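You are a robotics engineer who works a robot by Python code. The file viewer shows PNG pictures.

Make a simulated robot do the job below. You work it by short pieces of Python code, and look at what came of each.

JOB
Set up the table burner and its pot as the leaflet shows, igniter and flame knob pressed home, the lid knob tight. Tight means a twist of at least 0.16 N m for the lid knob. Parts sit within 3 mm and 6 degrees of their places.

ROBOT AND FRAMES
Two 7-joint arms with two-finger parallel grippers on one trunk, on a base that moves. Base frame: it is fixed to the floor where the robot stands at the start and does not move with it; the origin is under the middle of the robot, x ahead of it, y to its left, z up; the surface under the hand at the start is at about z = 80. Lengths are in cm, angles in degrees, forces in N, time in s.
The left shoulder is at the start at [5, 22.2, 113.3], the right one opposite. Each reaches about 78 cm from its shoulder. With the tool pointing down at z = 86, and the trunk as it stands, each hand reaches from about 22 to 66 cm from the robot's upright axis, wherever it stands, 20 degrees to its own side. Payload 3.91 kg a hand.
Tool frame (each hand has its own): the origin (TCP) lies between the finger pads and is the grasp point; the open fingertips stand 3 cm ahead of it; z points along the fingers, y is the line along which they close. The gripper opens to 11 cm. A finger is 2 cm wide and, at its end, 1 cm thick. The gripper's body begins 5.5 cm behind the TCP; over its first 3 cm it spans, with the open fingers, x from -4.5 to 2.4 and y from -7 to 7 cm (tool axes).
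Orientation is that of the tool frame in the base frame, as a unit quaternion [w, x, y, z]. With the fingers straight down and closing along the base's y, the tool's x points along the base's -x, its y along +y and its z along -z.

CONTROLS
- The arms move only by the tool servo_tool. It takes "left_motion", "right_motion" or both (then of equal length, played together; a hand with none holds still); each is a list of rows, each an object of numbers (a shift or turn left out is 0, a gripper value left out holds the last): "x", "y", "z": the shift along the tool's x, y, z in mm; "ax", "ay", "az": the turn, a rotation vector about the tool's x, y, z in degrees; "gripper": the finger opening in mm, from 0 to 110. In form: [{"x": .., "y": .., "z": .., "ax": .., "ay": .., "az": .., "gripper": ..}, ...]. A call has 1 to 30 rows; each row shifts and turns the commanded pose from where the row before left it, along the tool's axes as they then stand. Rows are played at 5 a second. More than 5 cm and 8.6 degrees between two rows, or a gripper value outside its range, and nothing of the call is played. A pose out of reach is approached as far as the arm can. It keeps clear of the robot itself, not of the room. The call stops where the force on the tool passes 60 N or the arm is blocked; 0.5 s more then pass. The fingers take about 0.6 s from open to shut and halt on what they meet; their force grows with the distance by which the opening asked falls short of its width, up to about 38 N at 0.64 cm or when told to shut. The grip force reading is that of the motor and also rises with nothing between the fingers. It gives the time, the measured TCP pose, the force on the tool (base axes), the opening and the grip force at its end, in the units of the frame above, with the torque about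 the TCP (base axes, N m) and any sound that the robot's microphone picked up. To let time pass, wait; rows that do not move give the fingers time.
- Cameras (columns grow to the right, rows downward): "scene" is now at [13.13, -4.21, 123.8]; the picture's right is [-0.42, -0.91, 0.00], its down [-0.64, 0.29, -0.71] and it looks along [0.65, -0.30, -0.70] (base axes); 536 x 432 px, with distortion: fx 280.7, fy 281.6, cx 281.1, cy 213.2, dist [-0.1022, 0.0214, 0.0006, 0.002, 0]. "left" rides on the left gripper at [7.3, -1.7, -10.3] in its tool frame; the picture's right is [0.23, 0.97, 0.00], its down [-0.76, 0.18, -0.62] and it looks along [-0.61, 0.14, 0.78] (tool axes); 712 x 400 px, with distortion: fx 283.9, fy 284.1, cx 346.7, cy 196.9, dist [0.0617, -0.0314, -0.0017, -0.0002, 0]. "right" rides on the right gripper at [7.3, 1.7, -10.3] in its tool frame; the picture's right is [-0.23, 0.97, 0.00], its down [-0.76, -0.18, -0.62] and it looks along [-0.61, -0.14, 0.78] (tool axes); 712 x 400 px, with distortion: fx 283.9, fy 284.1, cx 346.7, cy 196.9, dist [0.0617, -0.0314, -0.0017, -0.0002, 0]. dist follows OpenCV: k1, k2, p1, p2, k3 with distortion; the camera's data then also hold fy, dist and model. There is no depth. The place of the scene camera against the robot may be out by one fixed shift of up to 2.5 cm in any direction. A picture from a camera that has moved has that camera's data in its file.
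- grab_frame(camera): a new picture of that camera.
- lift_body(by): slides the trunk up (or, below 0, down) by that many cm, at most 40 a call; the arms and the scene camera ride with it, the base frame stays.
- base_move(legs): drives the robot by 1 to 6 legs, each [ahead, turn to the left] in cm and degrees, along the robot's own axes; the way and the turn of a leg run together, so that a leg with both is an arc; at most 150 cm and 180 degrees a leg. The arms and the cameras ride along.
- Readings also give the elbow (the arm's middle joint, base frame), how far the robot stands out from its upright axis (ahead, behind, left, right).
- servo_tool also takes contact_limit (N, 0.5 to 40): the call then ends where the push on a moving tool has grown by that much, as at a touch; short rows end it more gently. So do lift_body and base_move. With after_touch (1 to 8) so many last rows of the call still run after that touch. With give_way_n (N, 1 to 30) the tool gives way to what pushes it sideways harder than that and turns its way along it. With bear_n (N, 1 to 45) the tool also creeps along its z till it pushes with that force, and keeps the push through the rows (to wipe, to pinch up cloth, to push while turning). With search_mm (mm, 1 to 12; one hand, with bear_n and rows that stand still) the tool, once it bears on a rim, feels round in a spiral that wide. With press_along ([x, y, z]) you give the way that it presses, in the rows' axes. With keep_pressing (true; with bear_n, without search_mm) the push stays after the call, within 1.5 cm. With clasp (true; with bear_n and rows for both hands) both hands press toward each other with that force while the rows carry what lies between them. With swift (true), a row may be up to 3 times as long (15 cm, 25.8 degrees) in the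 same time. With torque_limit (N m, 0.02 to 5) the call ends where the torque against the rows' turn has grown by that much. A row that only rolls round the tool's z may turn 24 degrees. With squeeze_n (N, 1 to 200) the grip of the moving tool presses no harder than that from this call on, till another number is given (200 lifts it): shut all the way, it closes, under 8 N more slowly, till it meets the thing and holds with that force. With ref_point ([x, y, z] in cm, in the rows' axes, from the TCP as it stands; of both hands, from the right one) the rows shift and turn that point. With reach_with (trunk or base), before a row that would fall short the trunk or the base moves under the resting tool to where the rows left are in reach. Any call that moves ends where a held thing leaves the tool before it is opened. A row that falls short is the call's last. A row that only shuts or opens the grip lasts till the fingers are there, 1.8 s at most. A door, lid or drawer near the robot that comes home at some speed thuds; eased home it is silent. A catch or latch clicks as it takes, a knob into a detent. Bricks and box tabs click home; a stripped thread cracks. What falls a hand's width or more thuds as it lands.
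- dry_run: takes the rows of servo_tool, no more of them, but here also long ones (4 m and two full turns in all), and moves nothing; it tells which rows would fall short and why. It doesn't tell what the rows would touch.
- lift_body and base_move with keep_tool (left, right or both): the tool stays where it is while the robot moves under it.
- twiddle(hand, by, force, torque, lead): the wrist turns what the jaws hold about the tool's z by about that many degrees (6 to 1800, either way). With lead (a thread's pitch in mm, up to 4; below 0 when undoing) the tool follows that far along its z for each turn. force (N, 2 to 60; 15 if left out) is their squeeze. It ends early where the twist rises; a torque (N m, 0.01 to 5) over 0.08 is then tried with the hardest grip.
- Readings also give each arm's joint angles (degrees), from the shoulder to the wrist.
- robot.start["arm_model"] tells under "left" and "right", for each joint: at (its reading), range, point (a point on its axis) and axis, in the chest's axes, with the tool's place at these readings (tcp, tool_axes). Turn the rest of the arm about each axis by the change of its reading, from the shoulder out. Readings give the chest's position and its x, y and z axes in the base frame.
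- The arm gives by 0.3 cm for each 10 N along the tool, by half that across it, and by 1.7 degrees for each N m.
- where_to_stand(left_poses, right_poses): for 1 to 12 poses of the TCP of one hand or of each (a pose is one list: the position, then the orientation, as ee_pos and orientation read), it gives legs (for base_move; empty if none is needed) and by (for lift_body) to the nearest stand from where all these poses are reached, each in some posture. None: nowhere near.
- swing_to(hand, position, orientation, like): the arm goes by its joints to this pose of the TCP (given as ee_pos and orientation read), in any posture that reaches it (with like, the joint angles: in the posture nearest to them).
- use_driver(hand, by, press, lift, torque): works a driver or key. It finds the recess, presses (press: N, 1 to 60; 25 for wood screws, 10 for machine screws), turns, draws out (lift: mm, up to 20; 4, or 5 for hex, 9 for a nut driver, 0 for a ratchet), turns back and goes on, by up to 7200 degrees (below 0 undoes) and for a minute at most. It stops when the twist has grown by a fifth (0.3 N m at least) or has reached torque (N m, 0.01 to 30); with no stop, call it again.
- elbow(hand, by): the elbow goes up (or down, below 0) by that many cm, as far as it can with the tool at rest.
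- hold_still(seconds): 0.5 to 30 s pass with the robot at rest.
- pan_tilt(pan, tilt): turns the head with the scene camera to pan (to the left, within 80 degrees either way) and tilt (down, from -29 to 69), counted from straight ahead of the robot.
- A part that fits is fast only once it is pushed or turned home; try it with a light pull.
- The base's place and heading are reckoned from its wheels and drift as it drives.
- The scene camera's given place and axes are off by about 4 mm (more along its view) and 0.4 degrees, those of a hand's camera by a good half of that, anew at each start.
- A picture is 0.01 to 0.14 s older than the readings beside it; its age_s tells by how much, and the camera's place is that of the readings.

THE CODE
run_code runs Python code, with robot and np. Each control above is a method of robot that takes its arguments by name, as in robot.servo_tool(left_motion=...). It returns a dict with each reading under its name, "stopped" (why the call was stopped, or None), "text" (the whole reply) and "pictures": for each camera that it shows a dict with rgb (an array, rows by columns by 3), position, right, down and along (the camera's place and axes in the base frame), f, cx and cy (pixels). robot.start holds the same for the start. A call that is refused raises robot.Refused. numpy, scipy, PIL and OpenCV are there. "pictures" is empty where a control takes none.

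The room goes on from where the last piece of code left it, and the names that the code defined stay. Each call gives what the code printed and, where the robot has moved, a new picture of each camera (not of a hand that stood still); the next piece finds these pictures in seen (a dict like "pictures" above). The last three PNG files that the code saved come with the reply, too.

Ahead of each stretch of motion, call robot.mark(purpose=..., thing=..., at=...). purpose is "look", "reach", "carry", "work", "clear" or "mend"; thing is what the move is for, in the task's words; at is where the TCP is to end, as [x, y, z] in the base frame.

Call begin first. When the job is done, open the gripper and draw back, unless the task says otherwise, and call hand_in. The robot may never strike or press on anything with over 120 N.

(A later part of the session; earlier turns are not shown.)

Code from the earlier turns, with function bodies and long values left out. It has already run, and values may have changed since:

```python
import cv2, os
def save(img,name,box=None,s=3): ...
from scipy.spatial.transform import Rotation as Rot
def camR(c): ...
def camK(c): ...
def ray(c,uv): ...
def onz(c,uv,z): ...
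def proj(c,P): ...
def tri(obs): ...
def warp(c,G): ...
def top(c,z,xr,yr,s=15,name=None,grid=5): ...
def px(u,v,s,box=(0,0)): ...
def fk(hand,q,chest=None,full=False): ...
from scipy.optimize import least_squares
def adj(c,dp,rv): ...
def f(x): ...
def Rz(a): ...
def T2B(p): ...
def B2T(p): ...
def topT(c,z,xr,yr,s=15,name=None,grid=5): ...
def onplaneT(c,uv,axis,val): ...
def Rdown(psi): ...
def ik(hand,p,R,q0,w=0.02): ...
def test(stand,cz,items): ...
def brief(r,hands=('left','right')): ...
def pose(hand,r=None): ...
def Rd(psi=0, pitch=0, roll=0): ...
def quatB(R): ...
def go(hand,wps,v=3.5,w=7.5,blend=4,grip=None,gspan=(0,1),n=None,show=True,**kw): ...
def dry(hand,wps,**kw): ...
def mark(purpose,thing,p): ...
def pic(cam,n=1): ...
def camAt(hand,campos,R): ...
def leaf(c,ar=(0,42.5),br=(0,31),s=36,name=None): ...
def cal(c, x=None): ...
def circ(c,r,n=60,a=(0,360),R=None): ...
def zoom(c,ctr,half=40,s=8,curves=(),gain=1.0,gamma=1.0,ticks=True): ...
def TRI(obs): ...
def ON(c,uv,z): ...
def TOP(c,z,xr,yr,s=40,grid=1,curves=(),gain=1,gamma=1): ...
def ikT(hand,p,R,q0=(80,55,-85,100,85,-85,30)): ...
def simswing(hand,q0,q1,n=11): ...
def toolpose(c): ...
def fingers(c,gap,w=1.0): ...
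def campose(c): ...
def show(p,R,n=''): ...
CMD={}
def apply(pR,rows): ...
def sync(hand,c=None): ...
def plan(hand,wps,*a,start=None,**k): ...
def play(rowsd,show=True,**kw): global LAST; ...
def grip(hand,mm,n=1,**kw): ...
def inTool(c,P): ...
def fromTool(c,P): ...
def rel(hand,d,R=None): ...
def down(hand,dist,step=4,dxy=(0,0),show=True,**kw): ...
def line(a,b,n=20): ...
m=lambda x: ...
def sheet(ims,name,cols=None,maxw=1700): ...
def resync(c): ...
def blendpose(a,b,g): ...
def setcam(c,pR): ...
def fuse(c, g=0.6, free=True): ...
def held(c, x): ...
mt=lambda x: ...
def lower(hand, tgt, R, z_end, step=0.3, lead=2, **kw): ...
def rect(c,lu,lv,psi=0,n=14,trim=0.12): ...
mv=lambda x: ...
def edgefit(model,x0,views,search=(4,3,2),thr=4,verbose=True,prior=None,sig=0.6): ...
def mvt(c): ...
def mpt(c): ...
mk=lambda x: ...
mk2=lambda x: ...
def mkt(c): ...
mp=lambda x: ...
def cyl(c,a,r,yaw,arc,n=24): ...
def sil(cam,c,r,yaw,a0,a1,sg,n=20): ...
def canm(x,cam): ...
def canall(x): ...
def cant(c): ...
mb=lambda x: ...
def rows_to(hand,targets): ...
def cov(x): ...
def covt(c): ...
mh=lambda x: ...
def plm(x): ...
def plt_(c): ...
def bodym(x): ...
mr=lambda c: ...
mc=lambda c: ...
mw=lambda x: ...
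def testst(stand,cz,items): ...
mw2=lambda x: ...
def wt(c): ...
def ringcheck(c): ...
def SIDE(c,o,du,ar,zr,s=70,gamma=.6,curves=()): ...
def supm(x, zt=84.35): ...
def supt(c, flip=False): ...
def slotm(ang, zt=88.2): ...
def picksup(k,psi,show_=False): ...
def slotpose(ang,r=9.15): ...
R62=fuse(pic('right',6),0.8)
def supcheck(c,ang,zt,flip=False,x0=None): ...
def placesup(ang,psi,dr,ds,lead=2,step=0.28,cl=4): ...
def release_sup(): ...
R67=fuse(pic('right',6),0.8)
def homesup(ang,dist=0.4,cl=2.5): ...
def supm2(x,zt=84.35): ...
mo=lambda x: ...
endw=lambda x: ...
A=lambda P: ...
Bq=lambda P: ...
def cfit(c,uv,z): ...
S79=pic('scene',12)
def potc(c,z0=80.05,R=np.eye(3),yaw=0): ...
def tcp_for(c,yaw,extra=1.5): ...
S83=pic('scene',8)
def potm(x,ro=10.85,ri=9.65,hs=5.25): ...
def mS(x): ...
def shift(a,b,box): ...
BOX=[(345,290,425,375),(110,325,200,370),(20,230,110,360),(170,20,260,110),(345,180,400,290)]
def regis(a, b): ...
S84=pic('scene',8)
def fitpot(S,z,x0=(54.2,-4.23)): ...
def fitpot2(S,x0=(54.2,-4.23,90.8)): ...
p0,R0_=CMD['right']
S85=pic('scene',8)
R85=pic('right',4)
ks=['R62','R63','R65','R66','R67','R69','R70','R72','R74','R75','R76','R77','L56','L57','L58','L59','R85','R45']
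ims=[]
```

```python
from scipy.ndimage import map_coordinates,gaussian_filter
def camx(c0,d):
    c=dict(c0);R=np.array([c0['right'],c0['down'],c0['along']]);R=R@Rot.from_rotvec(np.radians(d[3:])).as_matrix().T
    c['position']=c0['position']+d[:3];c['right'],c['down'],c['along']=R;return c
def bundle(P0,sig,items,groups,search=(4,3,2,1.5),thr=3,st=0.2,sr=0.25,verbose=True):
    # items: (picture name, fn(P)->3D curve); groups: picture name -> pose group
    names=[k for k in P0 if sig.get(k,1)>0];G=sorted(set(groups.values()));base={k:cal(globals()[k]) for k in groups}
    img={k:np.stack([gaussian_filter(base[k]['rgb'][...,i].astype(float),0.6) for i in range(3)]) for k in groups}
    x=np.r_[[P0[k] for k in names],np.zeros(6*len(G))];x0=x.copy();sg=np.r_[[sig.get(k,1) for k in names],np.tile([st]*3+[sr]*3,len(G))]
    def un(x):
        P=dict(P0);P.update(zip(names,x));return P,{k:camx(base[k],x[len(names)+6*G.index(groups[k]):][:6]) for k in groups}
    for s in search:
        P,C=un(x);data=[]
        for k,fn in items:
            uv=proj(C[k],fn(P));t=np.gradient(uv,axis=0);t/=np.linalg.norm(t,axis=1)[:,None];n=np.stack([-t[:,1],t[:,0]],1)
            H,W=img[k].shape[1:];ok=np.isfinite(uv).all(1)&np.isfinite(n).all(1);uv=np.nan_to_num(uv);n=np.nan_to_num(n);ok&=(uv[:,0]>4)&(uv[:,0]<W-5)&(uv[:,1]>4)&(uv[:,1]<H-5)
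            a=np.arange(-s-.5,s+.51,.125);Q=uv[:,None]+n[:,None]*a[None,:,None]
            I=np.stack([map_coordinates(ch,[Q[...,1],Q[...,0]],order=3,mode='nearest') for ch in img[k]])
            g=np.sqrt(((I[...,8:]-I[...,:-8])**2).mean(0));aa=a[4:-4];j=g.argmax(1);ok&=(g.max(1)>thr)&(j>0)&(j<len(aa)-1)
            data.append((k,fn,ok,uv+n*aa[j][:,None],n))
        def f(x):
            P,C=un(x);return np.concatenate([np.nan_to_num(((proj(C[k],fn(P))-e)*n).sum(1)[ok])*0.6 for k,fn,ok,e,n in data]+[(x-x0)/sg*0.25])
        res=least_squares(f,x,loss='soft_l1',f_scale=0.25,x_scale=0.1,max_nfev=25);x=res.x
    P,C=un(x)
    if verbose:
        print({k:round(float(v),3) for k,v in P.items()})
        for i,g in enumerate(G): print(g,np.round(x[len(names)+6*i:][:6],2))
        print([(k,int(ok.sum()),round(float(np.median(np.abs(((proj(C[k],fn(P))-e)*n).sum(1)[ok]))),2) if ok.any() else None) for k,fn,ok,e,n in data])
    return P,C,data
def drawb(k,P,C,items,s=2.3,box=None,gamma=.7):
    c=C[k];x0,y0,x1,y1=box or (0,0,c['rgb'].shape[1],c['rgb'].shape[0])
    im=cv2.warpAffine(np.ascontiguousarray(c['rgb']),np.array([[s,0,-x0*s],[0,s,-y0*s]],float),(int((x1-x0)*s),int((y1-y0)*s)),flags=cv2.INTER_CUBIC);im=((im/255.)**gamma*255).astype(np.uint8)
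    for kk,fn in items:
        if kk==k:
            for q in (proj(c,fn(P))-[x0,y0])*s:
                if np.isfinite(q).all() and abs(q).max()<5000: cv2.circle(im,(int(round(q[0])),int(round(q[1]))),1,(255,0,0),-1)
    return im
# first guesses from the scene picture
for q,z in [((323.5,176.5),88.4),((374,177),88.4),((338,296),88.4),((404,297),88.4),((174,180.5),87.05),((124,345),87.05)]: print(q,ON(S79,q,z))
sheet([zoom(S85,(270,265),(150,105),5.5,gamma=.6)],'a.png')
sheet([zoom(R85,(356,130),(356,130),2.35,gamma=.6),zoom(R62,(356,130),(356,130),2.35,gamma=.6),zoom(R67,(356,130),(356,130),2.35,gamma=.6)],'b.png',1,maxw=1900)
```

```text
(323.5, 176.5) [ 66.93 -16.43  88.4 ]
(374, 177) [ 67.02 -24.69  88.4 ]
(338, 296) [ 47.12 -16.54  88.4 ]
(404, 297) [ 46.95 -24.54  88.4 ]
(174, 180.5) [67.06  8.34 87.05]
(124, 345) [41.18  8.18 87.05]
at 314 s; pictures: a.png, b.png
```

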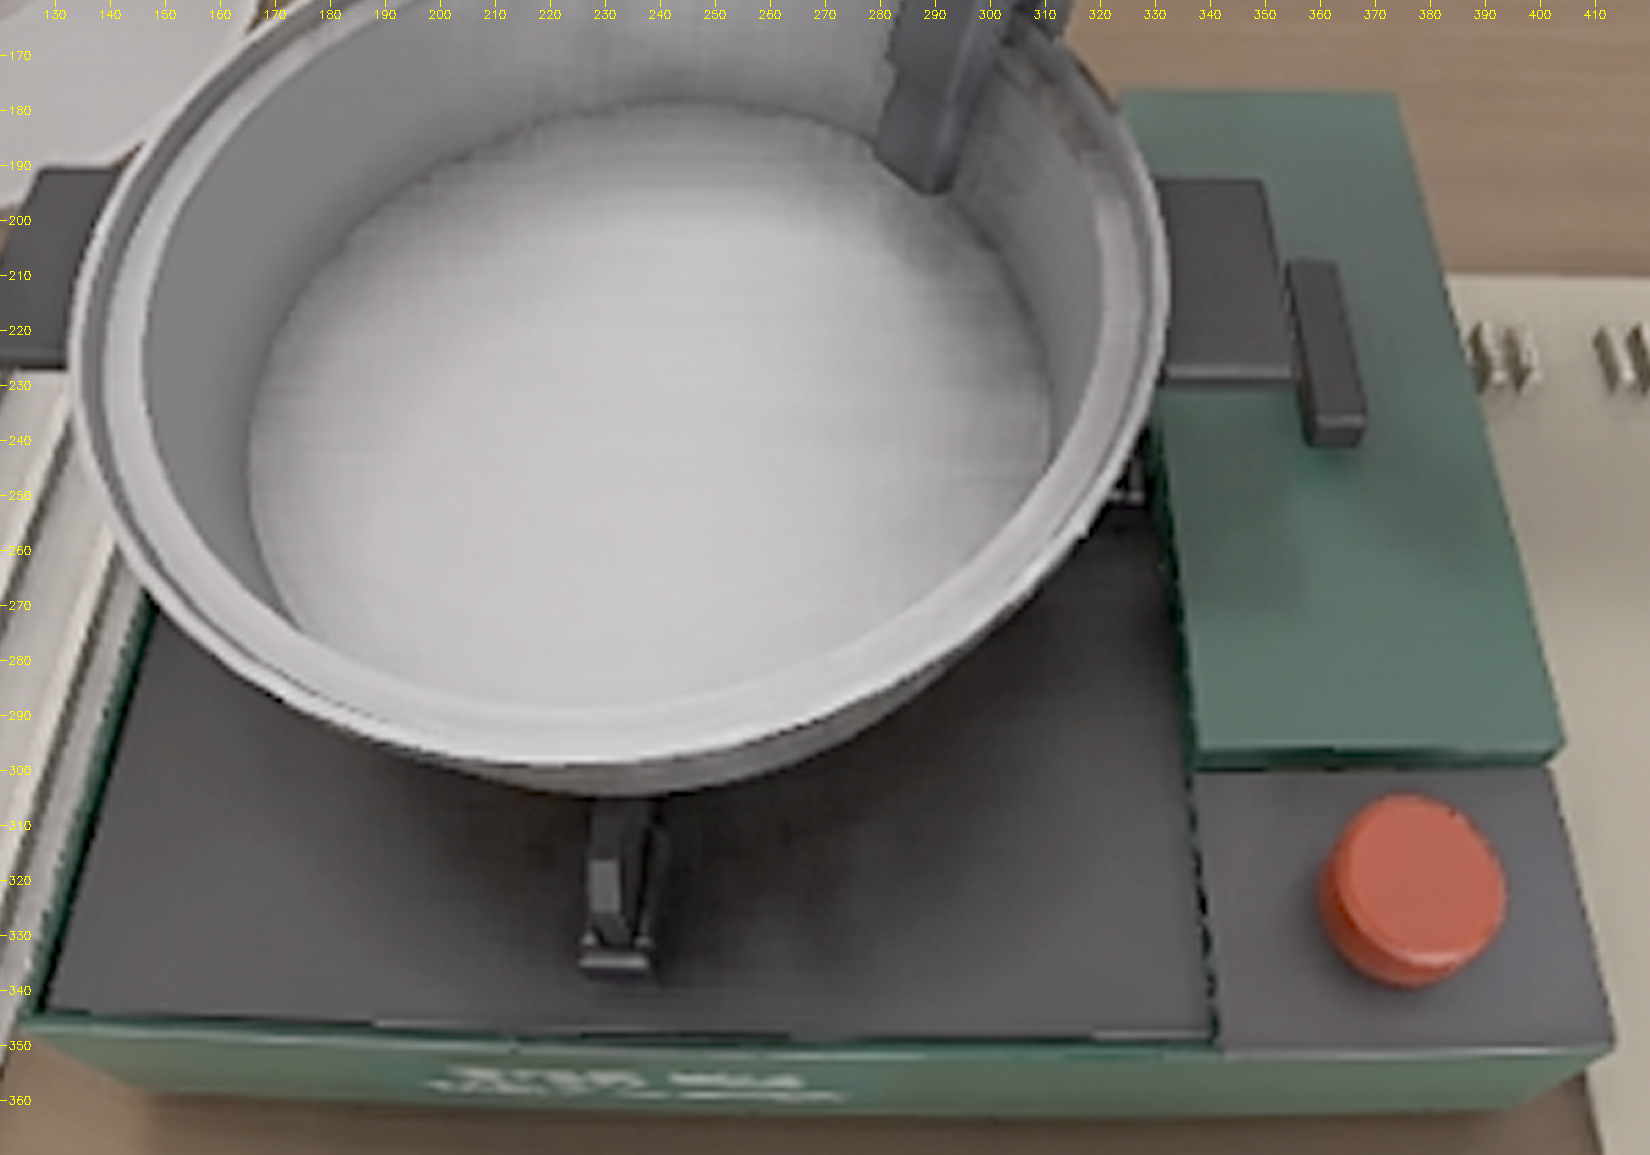

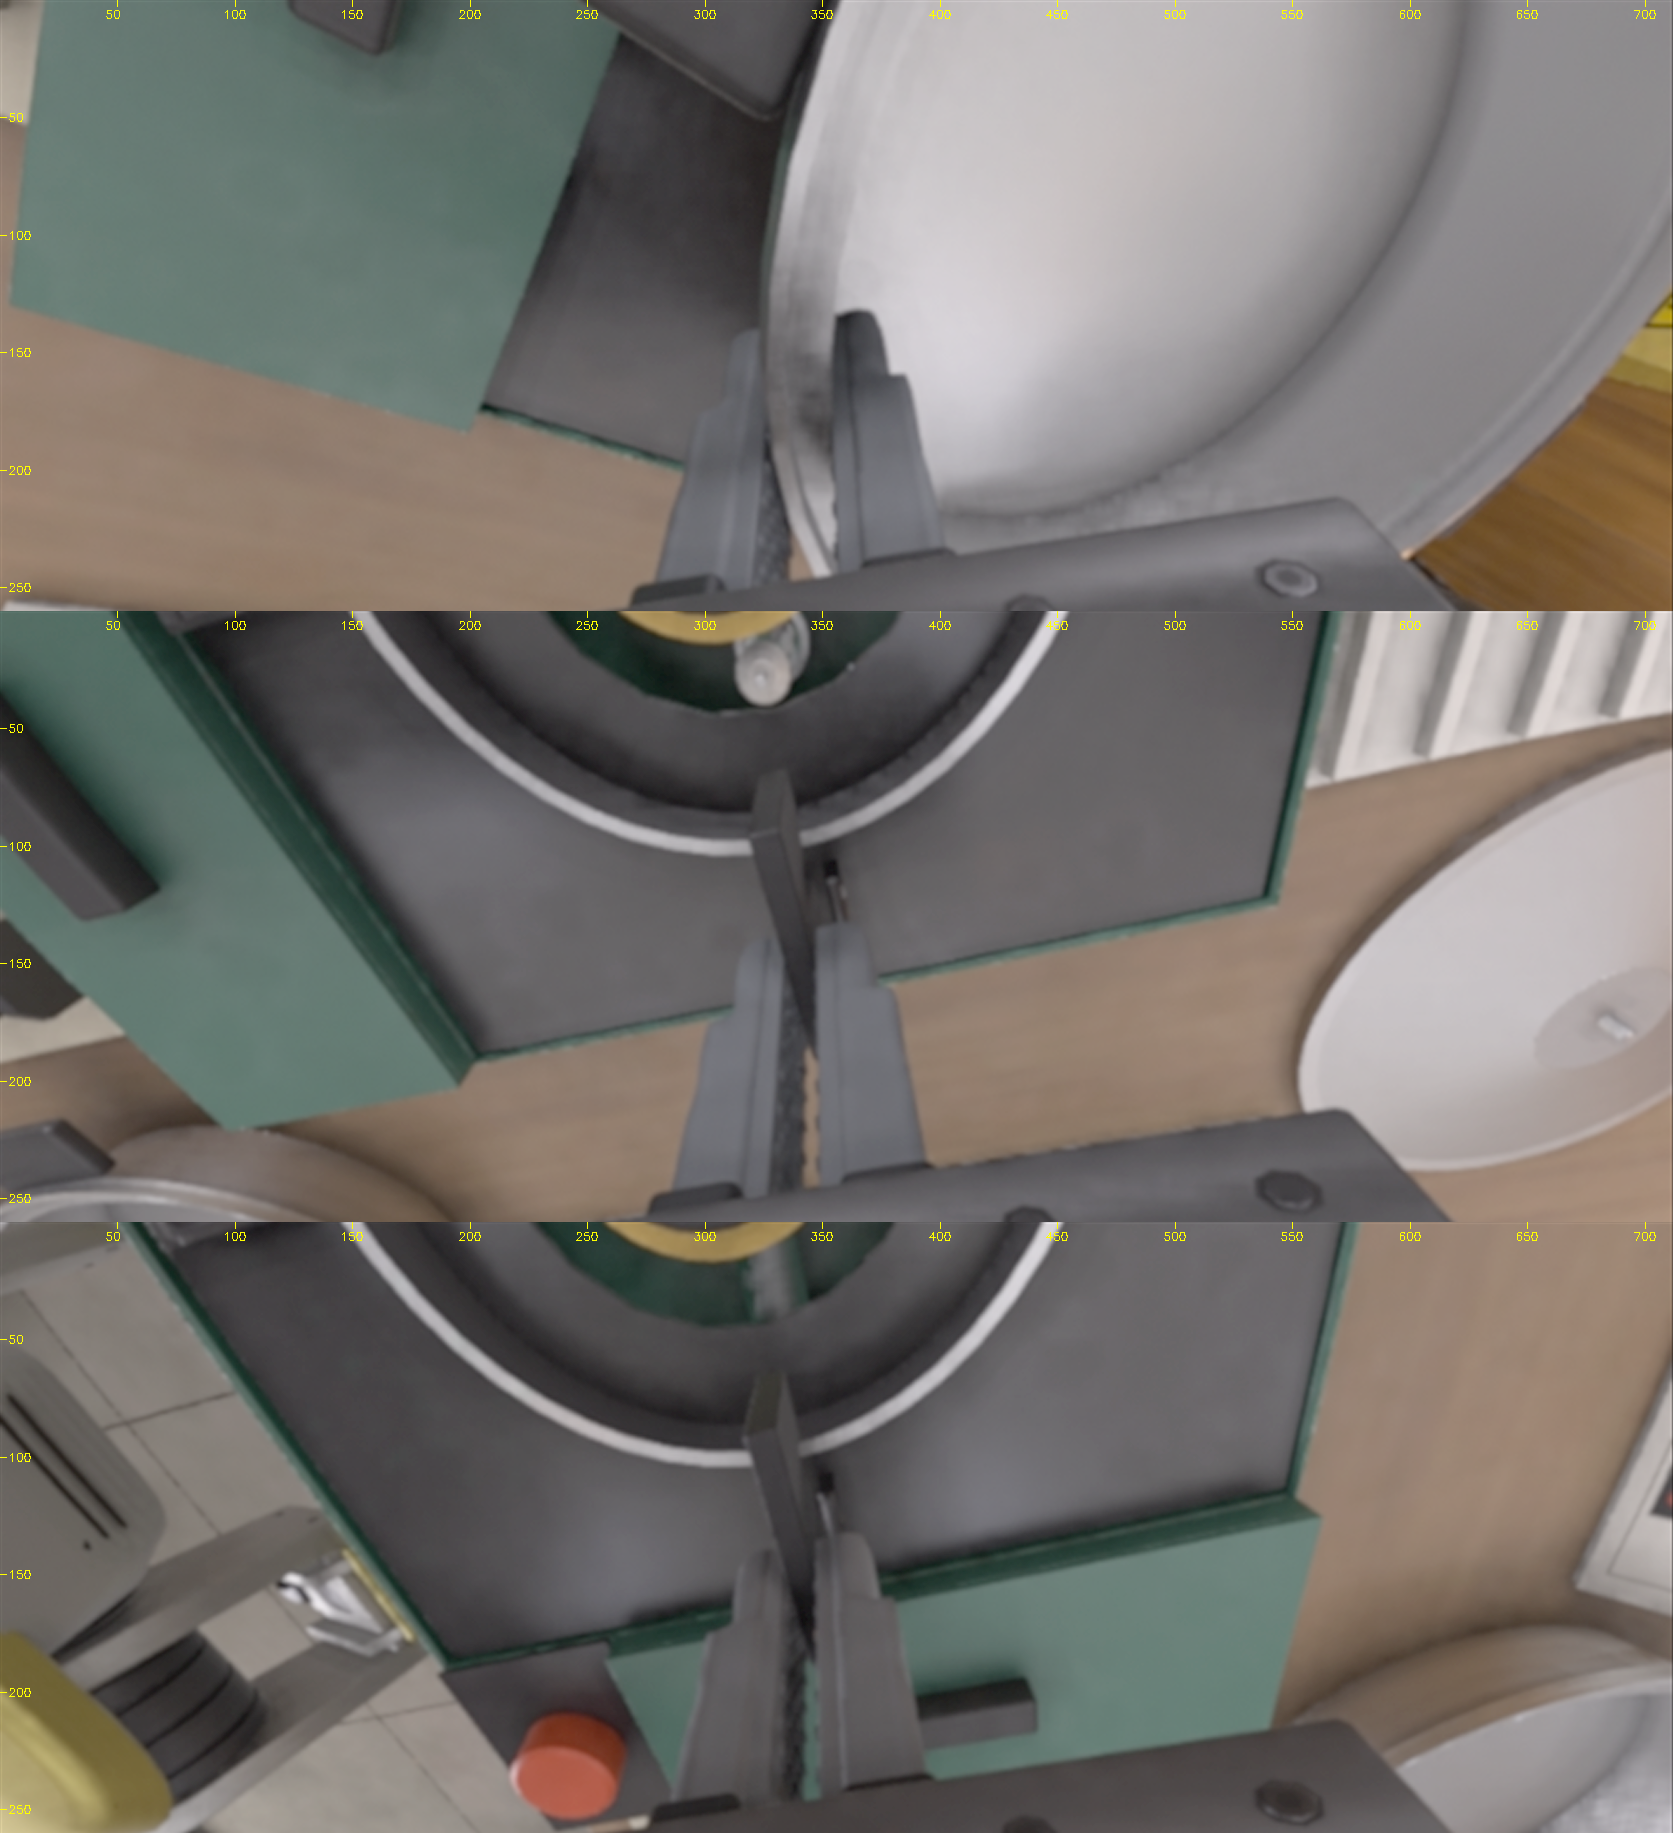

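```python
P0=dict(cx=54.2,cy=-4.23,zr=88.87,r0=7.14,r1=7.5,cb=66.95,cl=-16.5,cr=-24.6,cf=47.05,zc=88.4,yc=0,wb=67.05,wl=8.3,wf=41.2,zw=87.05,yw=0,
        px=54.34,py=-4.33,pz=90.7,tx=0.3,ty=0.3,ro=10.89,ri=9.686,hs=5.42)
sig=dict(cx=0,cy=0,zr=0.15,tx=2,ty=2)
def Ln(P,a,b,z,yaw,n=20):
    o=np.array([54.2,-4.23,0]);return (line([*a,z],[*b,z],n)-o)@Rz(yaw).T+o
ring=lambda r,a,n=25:(lambda P:circ([P['cx'],P['cy'],P['zr']],P[r],n,a))
cback=lambda a=-17,b=-24:(lambda P:Ln(P,(P['cb'],a),(P['cb'],b),P['zc'],P['yc']))
cfront=lambda a=-17,b=-24:(lambda P:Ln(P,(P['cf'],a),(P['cf'],b),P['zc'],P['yc'],10))
cleft=lambda a,b:(lambda P:Ln(P,(a,P['cl']),(b,P['cl']),P['zc'],P['yc']))
cright=lambda a,b:(lambda P:Ln(P,(a,P['cr']),(b,P['cr']),P['zc'],P['yc']))
wback=lambda a,b:(lambda P:Ln(P,(P['wb'],a),(P['wb'],b),P['zw'],P['yw'],14))
wfront=lambda a,b:(lambda P:Ln(P,(P['wf'],a),(P['wf'],b),P['zw'],P['yw'],14))
wleft=lambda a,b:(lambda P:Ln(P,(a,P['wl']),(b,P['wl']),P['zw'],P['yw']))
def potI(r,h,a,n=30): return lambda P:potm([P[k] for k in ('px','py','pz','tx','ty')])(P[r],P[h] if isinstance(h,str) else h,a,n)
Q4=[(15,75),(105,165),(195,255),(285,345)]
static=[('S79',ring(r,a,14)) for r in('r0','r1') for a in Q4]+[('S79',f) for f in (cback(),cfront(),cright(48,66),wback(7,-3),wback(-6.5,-15.5),wleft(42,52),wleft(58,66))]
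static+=[('R62',ring(r,a)) for r in('r0','r1') for a in ((-65,-8),(10,55))]+[('R62',f) for f in (cback(),cleft(56,66),cright(62,66),wback(7.5,-1.5),wback(-7,-15.5),wleft(58,66))]
static+=[('R67',ring(r,a)) for r in('r0','r1') for a in ((-155,-98),(-80,-35))]+[('R67',f) for f in (cback(),cleft(58,66),cfront(),wback(-6,-15.5),wfront(-6,-15))]
static+=[('R72',ring(r,a)) for r in('r0','r1') for a in ((115,172),(190,235))]+[('R72',f) for f in (cfront(),wfront(7,-1),wfront(-7.5,-15),wleft(42,50))]
def potitems(S,R):
    it=[(S,f) for f in (cback(),cfront(),cright(48,66),wleft(42,49),potI('ro',6,(-25,70)),potI('ro',6,(70,180)),potI('ro',6,(180,292)),potI('ri','hs',(-25,150),40),potI('ri','hs',(200,300)))]
    if R: it+=[(R,f) for f in (cback(),cleft(59,66),cright(61,66),wback(-12,-15.5),potI('ro',6,(-72,-56),15),potI('ro',6,(-40,-33),6),potI('ro',6,(22,50)),potI('ri','hs',(20,50)))]
    return it
items=static+potitems('S85','R85')
groups={'S79':'S','S85':'S','R62':'a','R67':'b','R72':'c','R85':'d'}
import time;t0=time.time()
Pb,Cb,Db=bundle(P0,sig,items,groups,search=(3,2.5,2,1.5));print(time.time()-t0)
sheet([drawb(k,Pb,Cb,items,2.35,(0,0,712,250)) for k in ('R85','R62','R67')],'a.png',1,maxw=1900)
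sheet([drawb(k,Pb,Cb,items,4,(100,130,420,370)) for k in ('S79','S85')],'b.png',1,maxw=1900)
```

```text
{'cx': 54.2, 'cy': -4.23, 'zr': 88.933, 'r0': 7.155, 'r1': 7.505, 'cb': 66.905, 'cl': -16.477, 'cr': -24.628, 'cf': 46.997, 'zc': 88.584, 'yc': 0.154, 'wb': 66.998, 'wl': 8.307, 'wf': 41.312, 'zw': 87.189, 'yw': 0.032, 'px': 54.108, 'py': -4.401, 'pz': 91.016, 'tx': 0.35, 'ty': 0.26, 'ro': 10.787, 'ri': 9.597, 'hs': 5.448}
S [-0.13 -0.07  0.02  0.11 -0.18  0.  ]
a [-0.06 -0.13  0.02  0.31 -0.04  0.02]
b [-0.05 -0.05 -0.06 -0.12  0.03  0.  ]
c [-0.12 -0.02 -0.06  0.04  0.15 -0.11]
d [-0.3  -0.01 -0.05  0.63 -0.36  0.18]
[('S79', 14, 0.1), ('S79', 14, 0.12), ('S79', 14, 0.09), ('S79', 14, 0.11), ('S79', 6, 0.06), ('S79', 14, 0.14), ('S79', 14, 0.1), ('S79', 12, 0.1), ('S79', 20, 0.09), ('S79', 10, 0.34), ('S79', 20, 0.13), ('S79', 14, 0.21), ('S79', 14, 0.44), ('S79', 20, 0.32), ('S79', 20, 0.62), ('R62', 25, 0.1), ('R62', 24, 0.09), ('R62', 24, 0.07), ('R62', 24, 0.08), ('R62', 20, 0.23), ('R62', 20, 0.07), ('R62', 20, 0.15), ('R62', 5, 0.32), ('R62', 11, 0.41), ('R62', 14, 0.12), ('R67', 25, 0.1), ('R67', 23, 0.11), ('R67', 25, 0.07), ('R67', 24, 0.04), ('R67', 20, 0.15), ('R67', 20, 0.03), ('R67', 8, 0.13), ('R67', 7, 0.13), ('R67', 14, 0.03), ('R72', 25, 0.12), ('R72', 24, 0.12), ('R72', 25, 0.11), ('R72', 25, 0.12), ('R72', 8, 0.07), ('R72', 12, 0.11), ('R72', 14, 0.13), ('R72', 20, 0.07), ('S85', 20, 0.1), ('S85', 10, 0.41), ('S85', 20, 0.07), ('S85', 20, 0.2), ('S85', 29, 0.48), ('S85', 24, 0.15), ('S85', 30, 0.12), ('S85', 40, 0.09), ('S85', 26, 0.06), ('R85', 20, 0.09), ('R85', 20, 0.12), ('R85', 18, 0.11), ('R85', 14, 0.25), ('R85', 6, 0.47), ('R85', 3, 0.06), ('R85', 0, None), ('R85', 1, 0.0)]
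26.68508243560791
at 314 s; pictures: a.png, b.png
```

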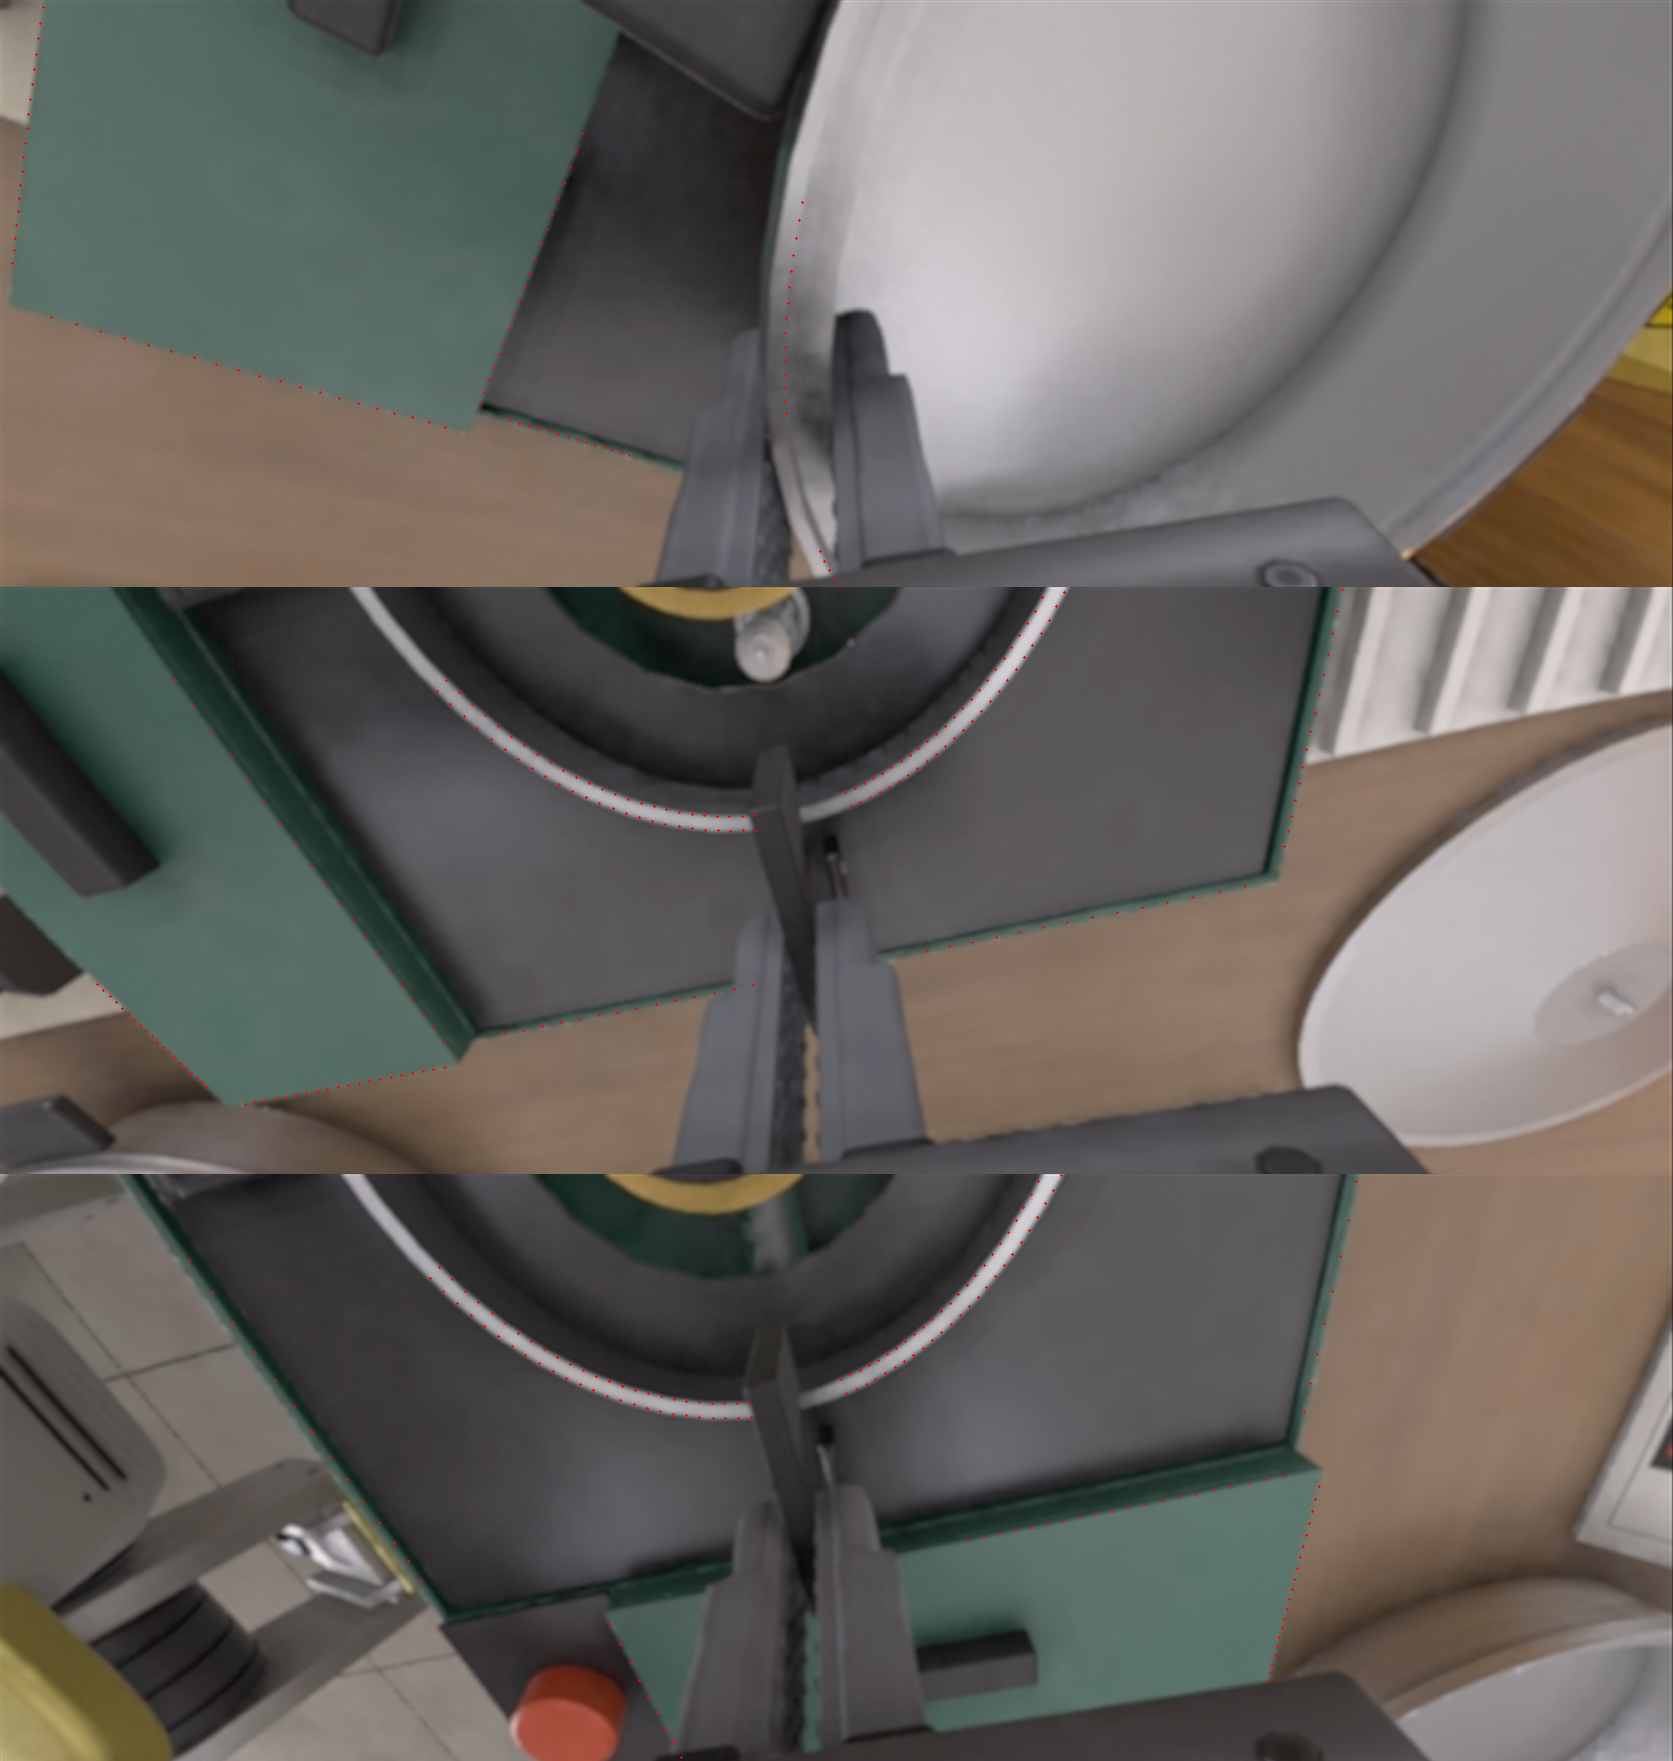

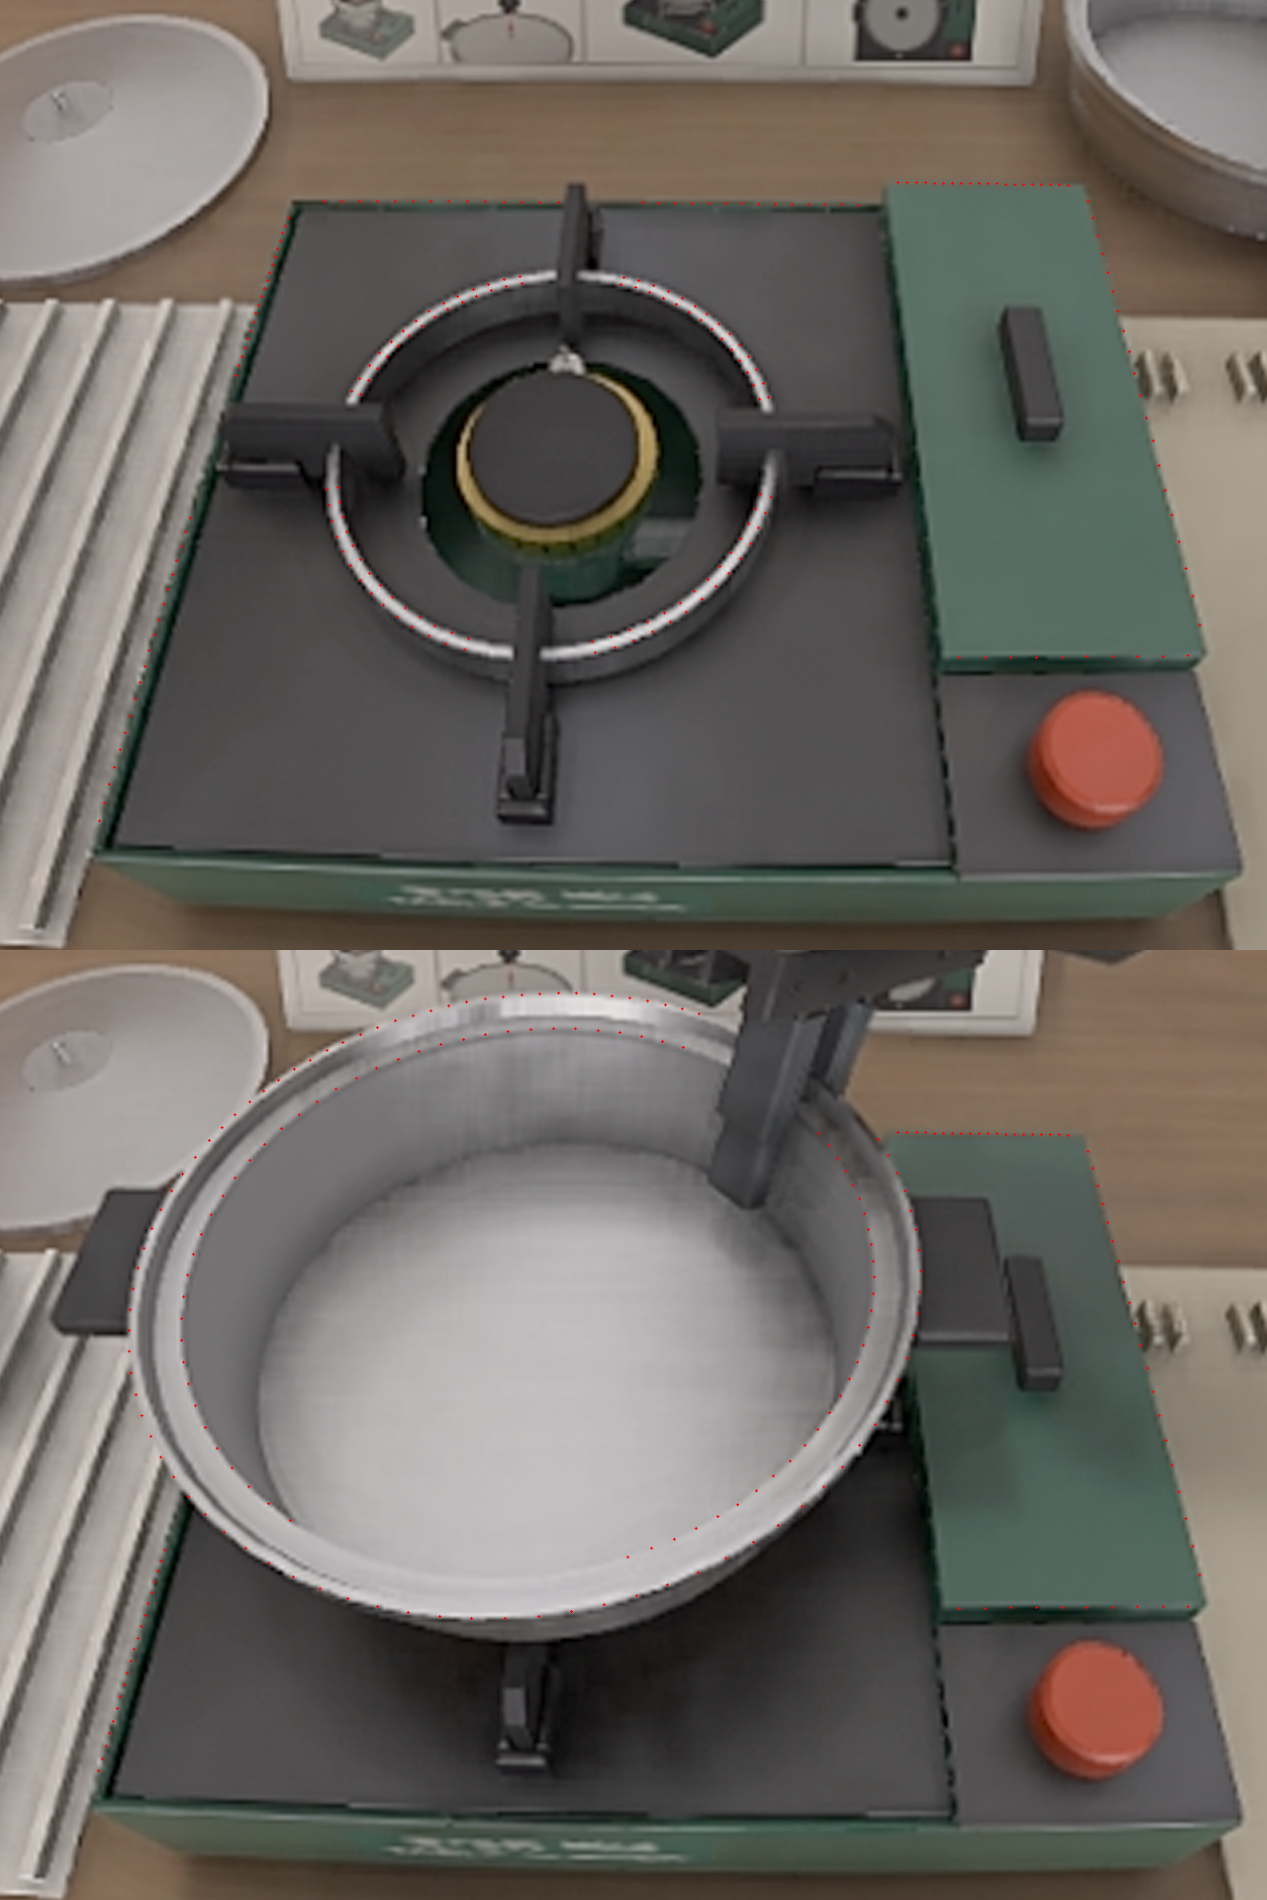

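```python
for a in range(-100,130,10): print(a,np.round(proj(Cb['R85'],potI('ro',6,(a,a+1),2)(Pb))[0]),end='; ')
sheet([zoom(R85,(345,125),(45,125),5,gamma=.7),zoom(R85,(650,150),(62,125),5,gamma=.7)],'a.png',2)
```

```text
-100 [ 445. -146.]; -90 [392. -58.]; -80 [357.  27.]; -70 [339.  99.]; -60 [334. 157.]; -50 [338. 201.]; -40 [349. 235.]; -30 [364. 259.]; -20 [383. 276.]; -10 [403. 288.]; 0 [425. 294.]; 10 [448. 295.]; 20 [471. 293.]; 30 [495. 288.]; 40 [520. 280.]; 50 [544. 269.]; 60 [570. 255.]; 70 [596. 238.]; 80 [622. 219.]; 90 [648. 196.]; 100 [674. 170.]; 110 [699. 141.]; 120 [722. 109.];
at 314 s; pictures: a.png
```

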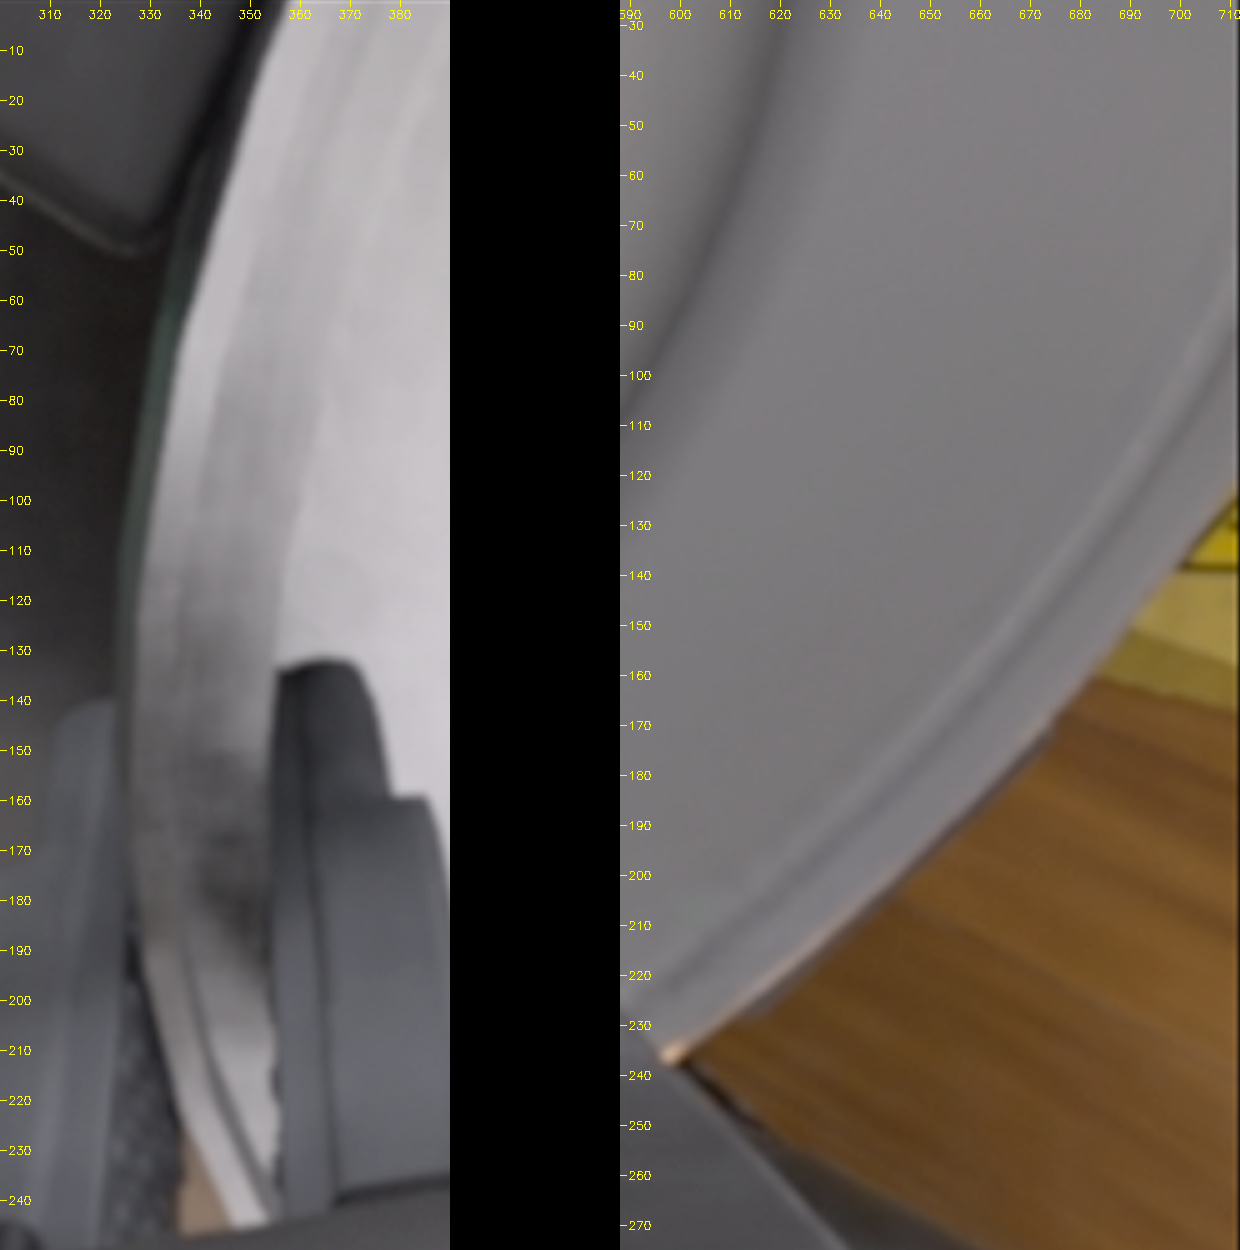

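```python
def potitems(S,R):
    it=[(S,f) for f in (cback(),cfront(),cright(48,66),wleft(42,49),potI('ro',6,(-25,70)),potI('ro',6,(70,180)),potI('ro',6,(180,292)),potI('ri','hs',(-25,150),40),potI('ri','hs',(200,300)))]
    if R: it+=[(R,f) for f in (cback(),cleft(59,66),cright(61,66),wback(-12,-15.5),potI('ro',6,(-82,-62),25),potI('ro',6,(-50,-38),12),potI('ro',6,(102,114),20),potI('ri','hs',(-78,-66),10))]
    return it
items=static+potitems('S85','R85')
P1=dict(Pb);P1.update(px=54.4,py=-4.33,pz=90.65,ro=10.92,ri=9.71,zr=88.87,zc=88.52,zw=87.12,cb=66.98,cf=47.08,wb=67.08,wf=41.35)
Pb,Cb,Db=bundle(P1,sig,items,groups,search=(3,3,2.5,2,1.5))
sheet([drawb(k,Pb,Cb,items,2.35,(0,0,712,250)) for k in ('R85',)],'a.png',1,maxw=1900)
```

```text
{'cx': 54.2, 'cy': -4.23, 'zr': 88.959, 'r0': 7.137, 'r1': 7.487, 'cb': 66.874, 'cl': -16.441, 'cr': -24.574, 'cf': 47.013, 'zc': 88.621, 'yc': 0.221, 'wb': 66.96, 'wl': 8.256, 'wf': 41.355, 'zw': 87.241, 'yw': 0.085, 'px': 54.371, 'py': -4.324, 'pz': 90.694, 'tx': 0.441, 'ty': 0.236, 'ro': 10.907, 'ri': 9.701, 'hs': 5.446}
S [-0.09 -0.08 -0.05  0.12 -0.22  0.08]
a [-0.06 -0.12  0.    0.28 -0.01  0.09]
b [-0.04 -0.02 -0.07 -0.15  0.05  0.07]
c [-0.11 -0.01 -0.07  0.02  0.17 -0.05]
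d [-0.15 -0.18  0.03  0.06  0.1  -0.15]
[('S79', 14, 0.06), ('S79', 14, 0.08), ('S79', 14, 0.11), ('S79', 14, 0.05), ('S79', 4, 0.06), ('S79', 14, 0.17), ('S79', 14, 0.08), ('S79', 11, 0.06), ('S79', 20, 0.1), ('S79', 10, 0.26), ('S79', 20, 0.14), ('S79', 14, 0.22), ('S79', 14, 0.41), ('S79', 20, 0.36), ('S79', 20, 0.57), ('R62', 25, 0.11), ('R62', 24, 0.07), ('R62', 24, 0.11), ('R62', 24, 0.07), ('R62', 20, 0.25), ('R62', 20, 0.05), ('R62', 19, 0.14), ('R62', 10, 0.27), ('R62', 12, 0.39), ('R62', 14, 0.23), ('R67', 25, 0.11), ('R67', 23, 0.11), ('R67', 25, 0.09), ('R67', 24, 0.11), ('R67', 20, 0.23), ('R67', 20, 0.11), ('R67', 7, 0.1), ('R67', 8, 0.19), ('R67', 14, 0.03), ('R72', 25, 0.11), ('R72', 24, 0.12), ('R72', 25, 0.11), ('R72', 25, 0.12), ('R72', 8, 0.01), ('R72', 12, 0.11), ('R72', 13, 0.11), ('R72', 20, 0.07), ('S85', 20, 0.1), ('S85', 10, 0.38), ('S85', 20, 0.11), ('S85', 20, 0.18), ('S85', 30, 0.49), ('S85', 24, 0.12), ('S85', 30, 0.13), ('S85', 40, 0.09), ('S85', 26, 0.06), ('R85', 20, 0.1), ('R85', 2, 0.06), ('R85', 0, None), ('R85', 14, 0.21), ('R85', 17, 0.16), ('R85', 12, 0.13), ('R85', 20, 0.09), ('R85', 0, None)]
at 314 s; pictures: a.png
```

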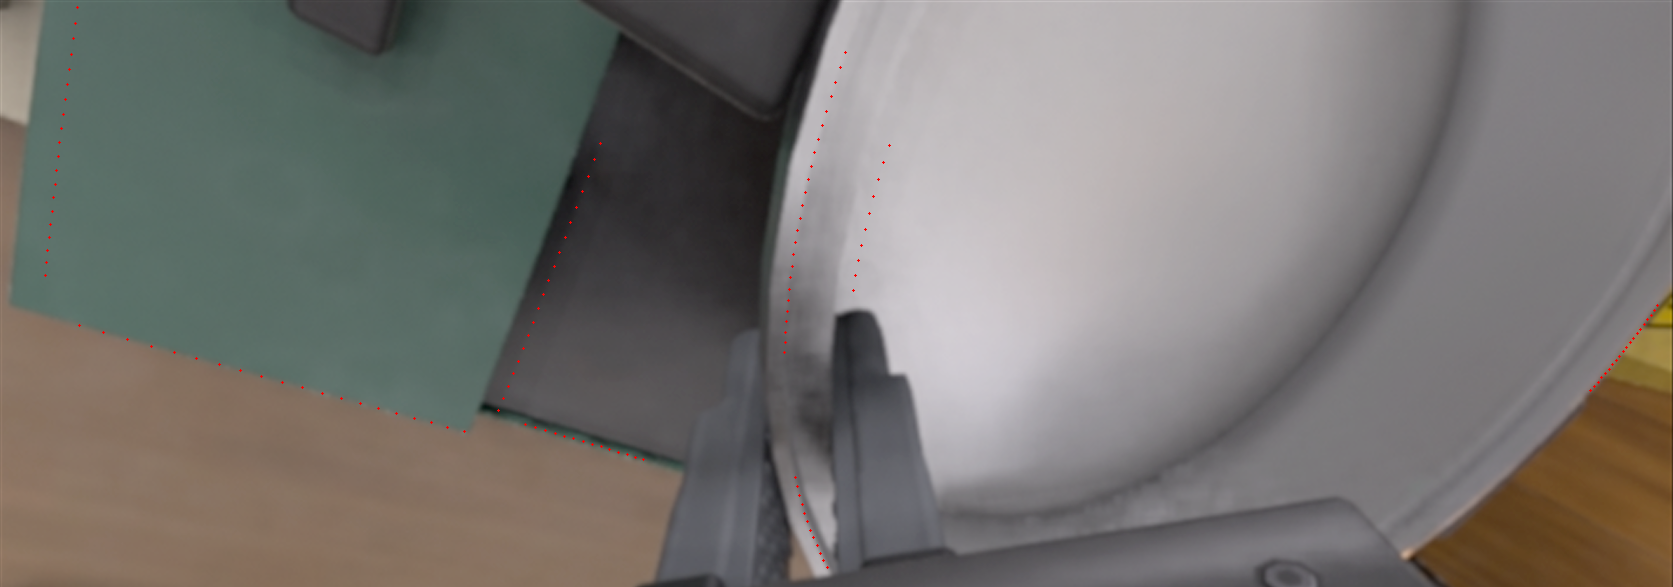

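```python
_cal=cal
def withinit(init,fn):
    global cal
    def c2(c,x=None):
        d=_cal(c,x)
        for k,v in init.items():
            if globals()[k] is c: d=camx(d,np.array(v,float))
        return d
    cal=c2
    try: return fn()
    finally: cal=_cal
Pb,Cb,Db=withinit({'R85':[-0.15,0.2,0,0.1,0,0]},lambda:bundle(P1,sig,items,groups,search=(4,3,2.5,2,1.5)))
sheet([drawb(k,Pb,Cb,items,2.35,(0,0,712,250)) for k in ('R85',)],'a.png',1,maxw=1900)
show(*campose(R85));show(*R85['pose'])
```

```text
{'cx': 54.2, 'cy': -4.23, 'zr': 88.968, 'r0': 7.145, 'r1': 7.495, 'cb': 66.897, 'cl': -16.466, 'cr': -24.6, 'cf': 46.996, 'zc': 88.608, 'yc': 0.165, 'wb': 66.942, 'wl': 8.255, 'wf': 41.366, 'zw': 87.282, 'yw': 0.027, 'px': 54.362, 'py': -4.335, 'pz': 90.744, 'tx': 0.349, 'ty': 0.132, 'ro': 10.903, 'ri': 9.711, 'hs': 5.42}
S [-0.13 -0.07 -0.02  0.14 -0.24 -0.  ]
a [-0.05 -0.14  0.03  0.32  0.    0.04]
b [-0.03 -0.03 -0.05 -0.17  0.08  0.01]
c [-0.12 -0.03 -0.04  0.07  0.14 -0.13]
d [-0.09 -0.08 -0.09  0.15 -0.28  0.12]
[('S79', 14, 0.06), ('S79', 14, 0.12), ('S79', 14, 0.16), ('S79', 14, 0.12), ('S79', 6, 0.06), ('S79', 14, 0.16), ('S79', 14, 0.09), ('S79', 12, 0.09), ('S79', 20, 0.1), ('S79', 10, 0.36), ('S79', 20, 0.12), ('S79', 14, 0.23), ('S79', 14, 0.43), ('S79', 20, 0.34), ('S79', 20, 0.63), ('R62', 25, 0.09), ('R62', 24, 0.09), ('R62', 24, 0.08), ('R62', 24, 0.09), ('R62', 20, 0.26), ('R62', 20, 0.06), ('R62', 19, 0.13), ('R62', 6, 0.32), ('R62', 11, 0.36), ('R62', 14, 0.25), ('R67', 25, 0.09), ('R67', 23, 0.1), ('R67', 25, 0.03), ('R67', 24, 0.08), ('R67', 20, 0.21), ('R67', 20, 0.08), ('R67', 7, 0.17), ('R67', 8, 0.3), ('R67', 14, 0.02), ('R72', 25, 0.12), ('R72', 24, 0.13), ('R72', 25, 0.11), ('R72', 25, 0.12), ('R72', 8, 0.06), ('R72', 12, 0.12), ('R72', 13, 0.12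), ('R72', 20, 0.07), ('S85', 20, 0.1), ('S85', 10, 0.43), ('S85', 20, 0.09), ('S85', 20, 0.21), ('S85', 29, 0.47), ('S85', 25, 0.13), ('S85', 30, 0.14), ('S85', 40, 0.08), ('S85', 25, 0.1), ('R85', 20, 0.08), ('R85', 20, 0.13), ('R85', 18, 0.1), ('R85', 14, 0.29), ('R85', 25, 0.24), ('R85', 12, 0.06), ('R85', 20, 0.15), ('R85', 7, 0.23)]
 [61.41, -11.725, 95.035] psi 44.98 z [-0.2236, 0.223, -0.9488]
 [61.453, -11.632, 94.99] psi 45.04 z [-0.2241, 0.2238, -0.9485]
at 314 s; pictures: a.png
```

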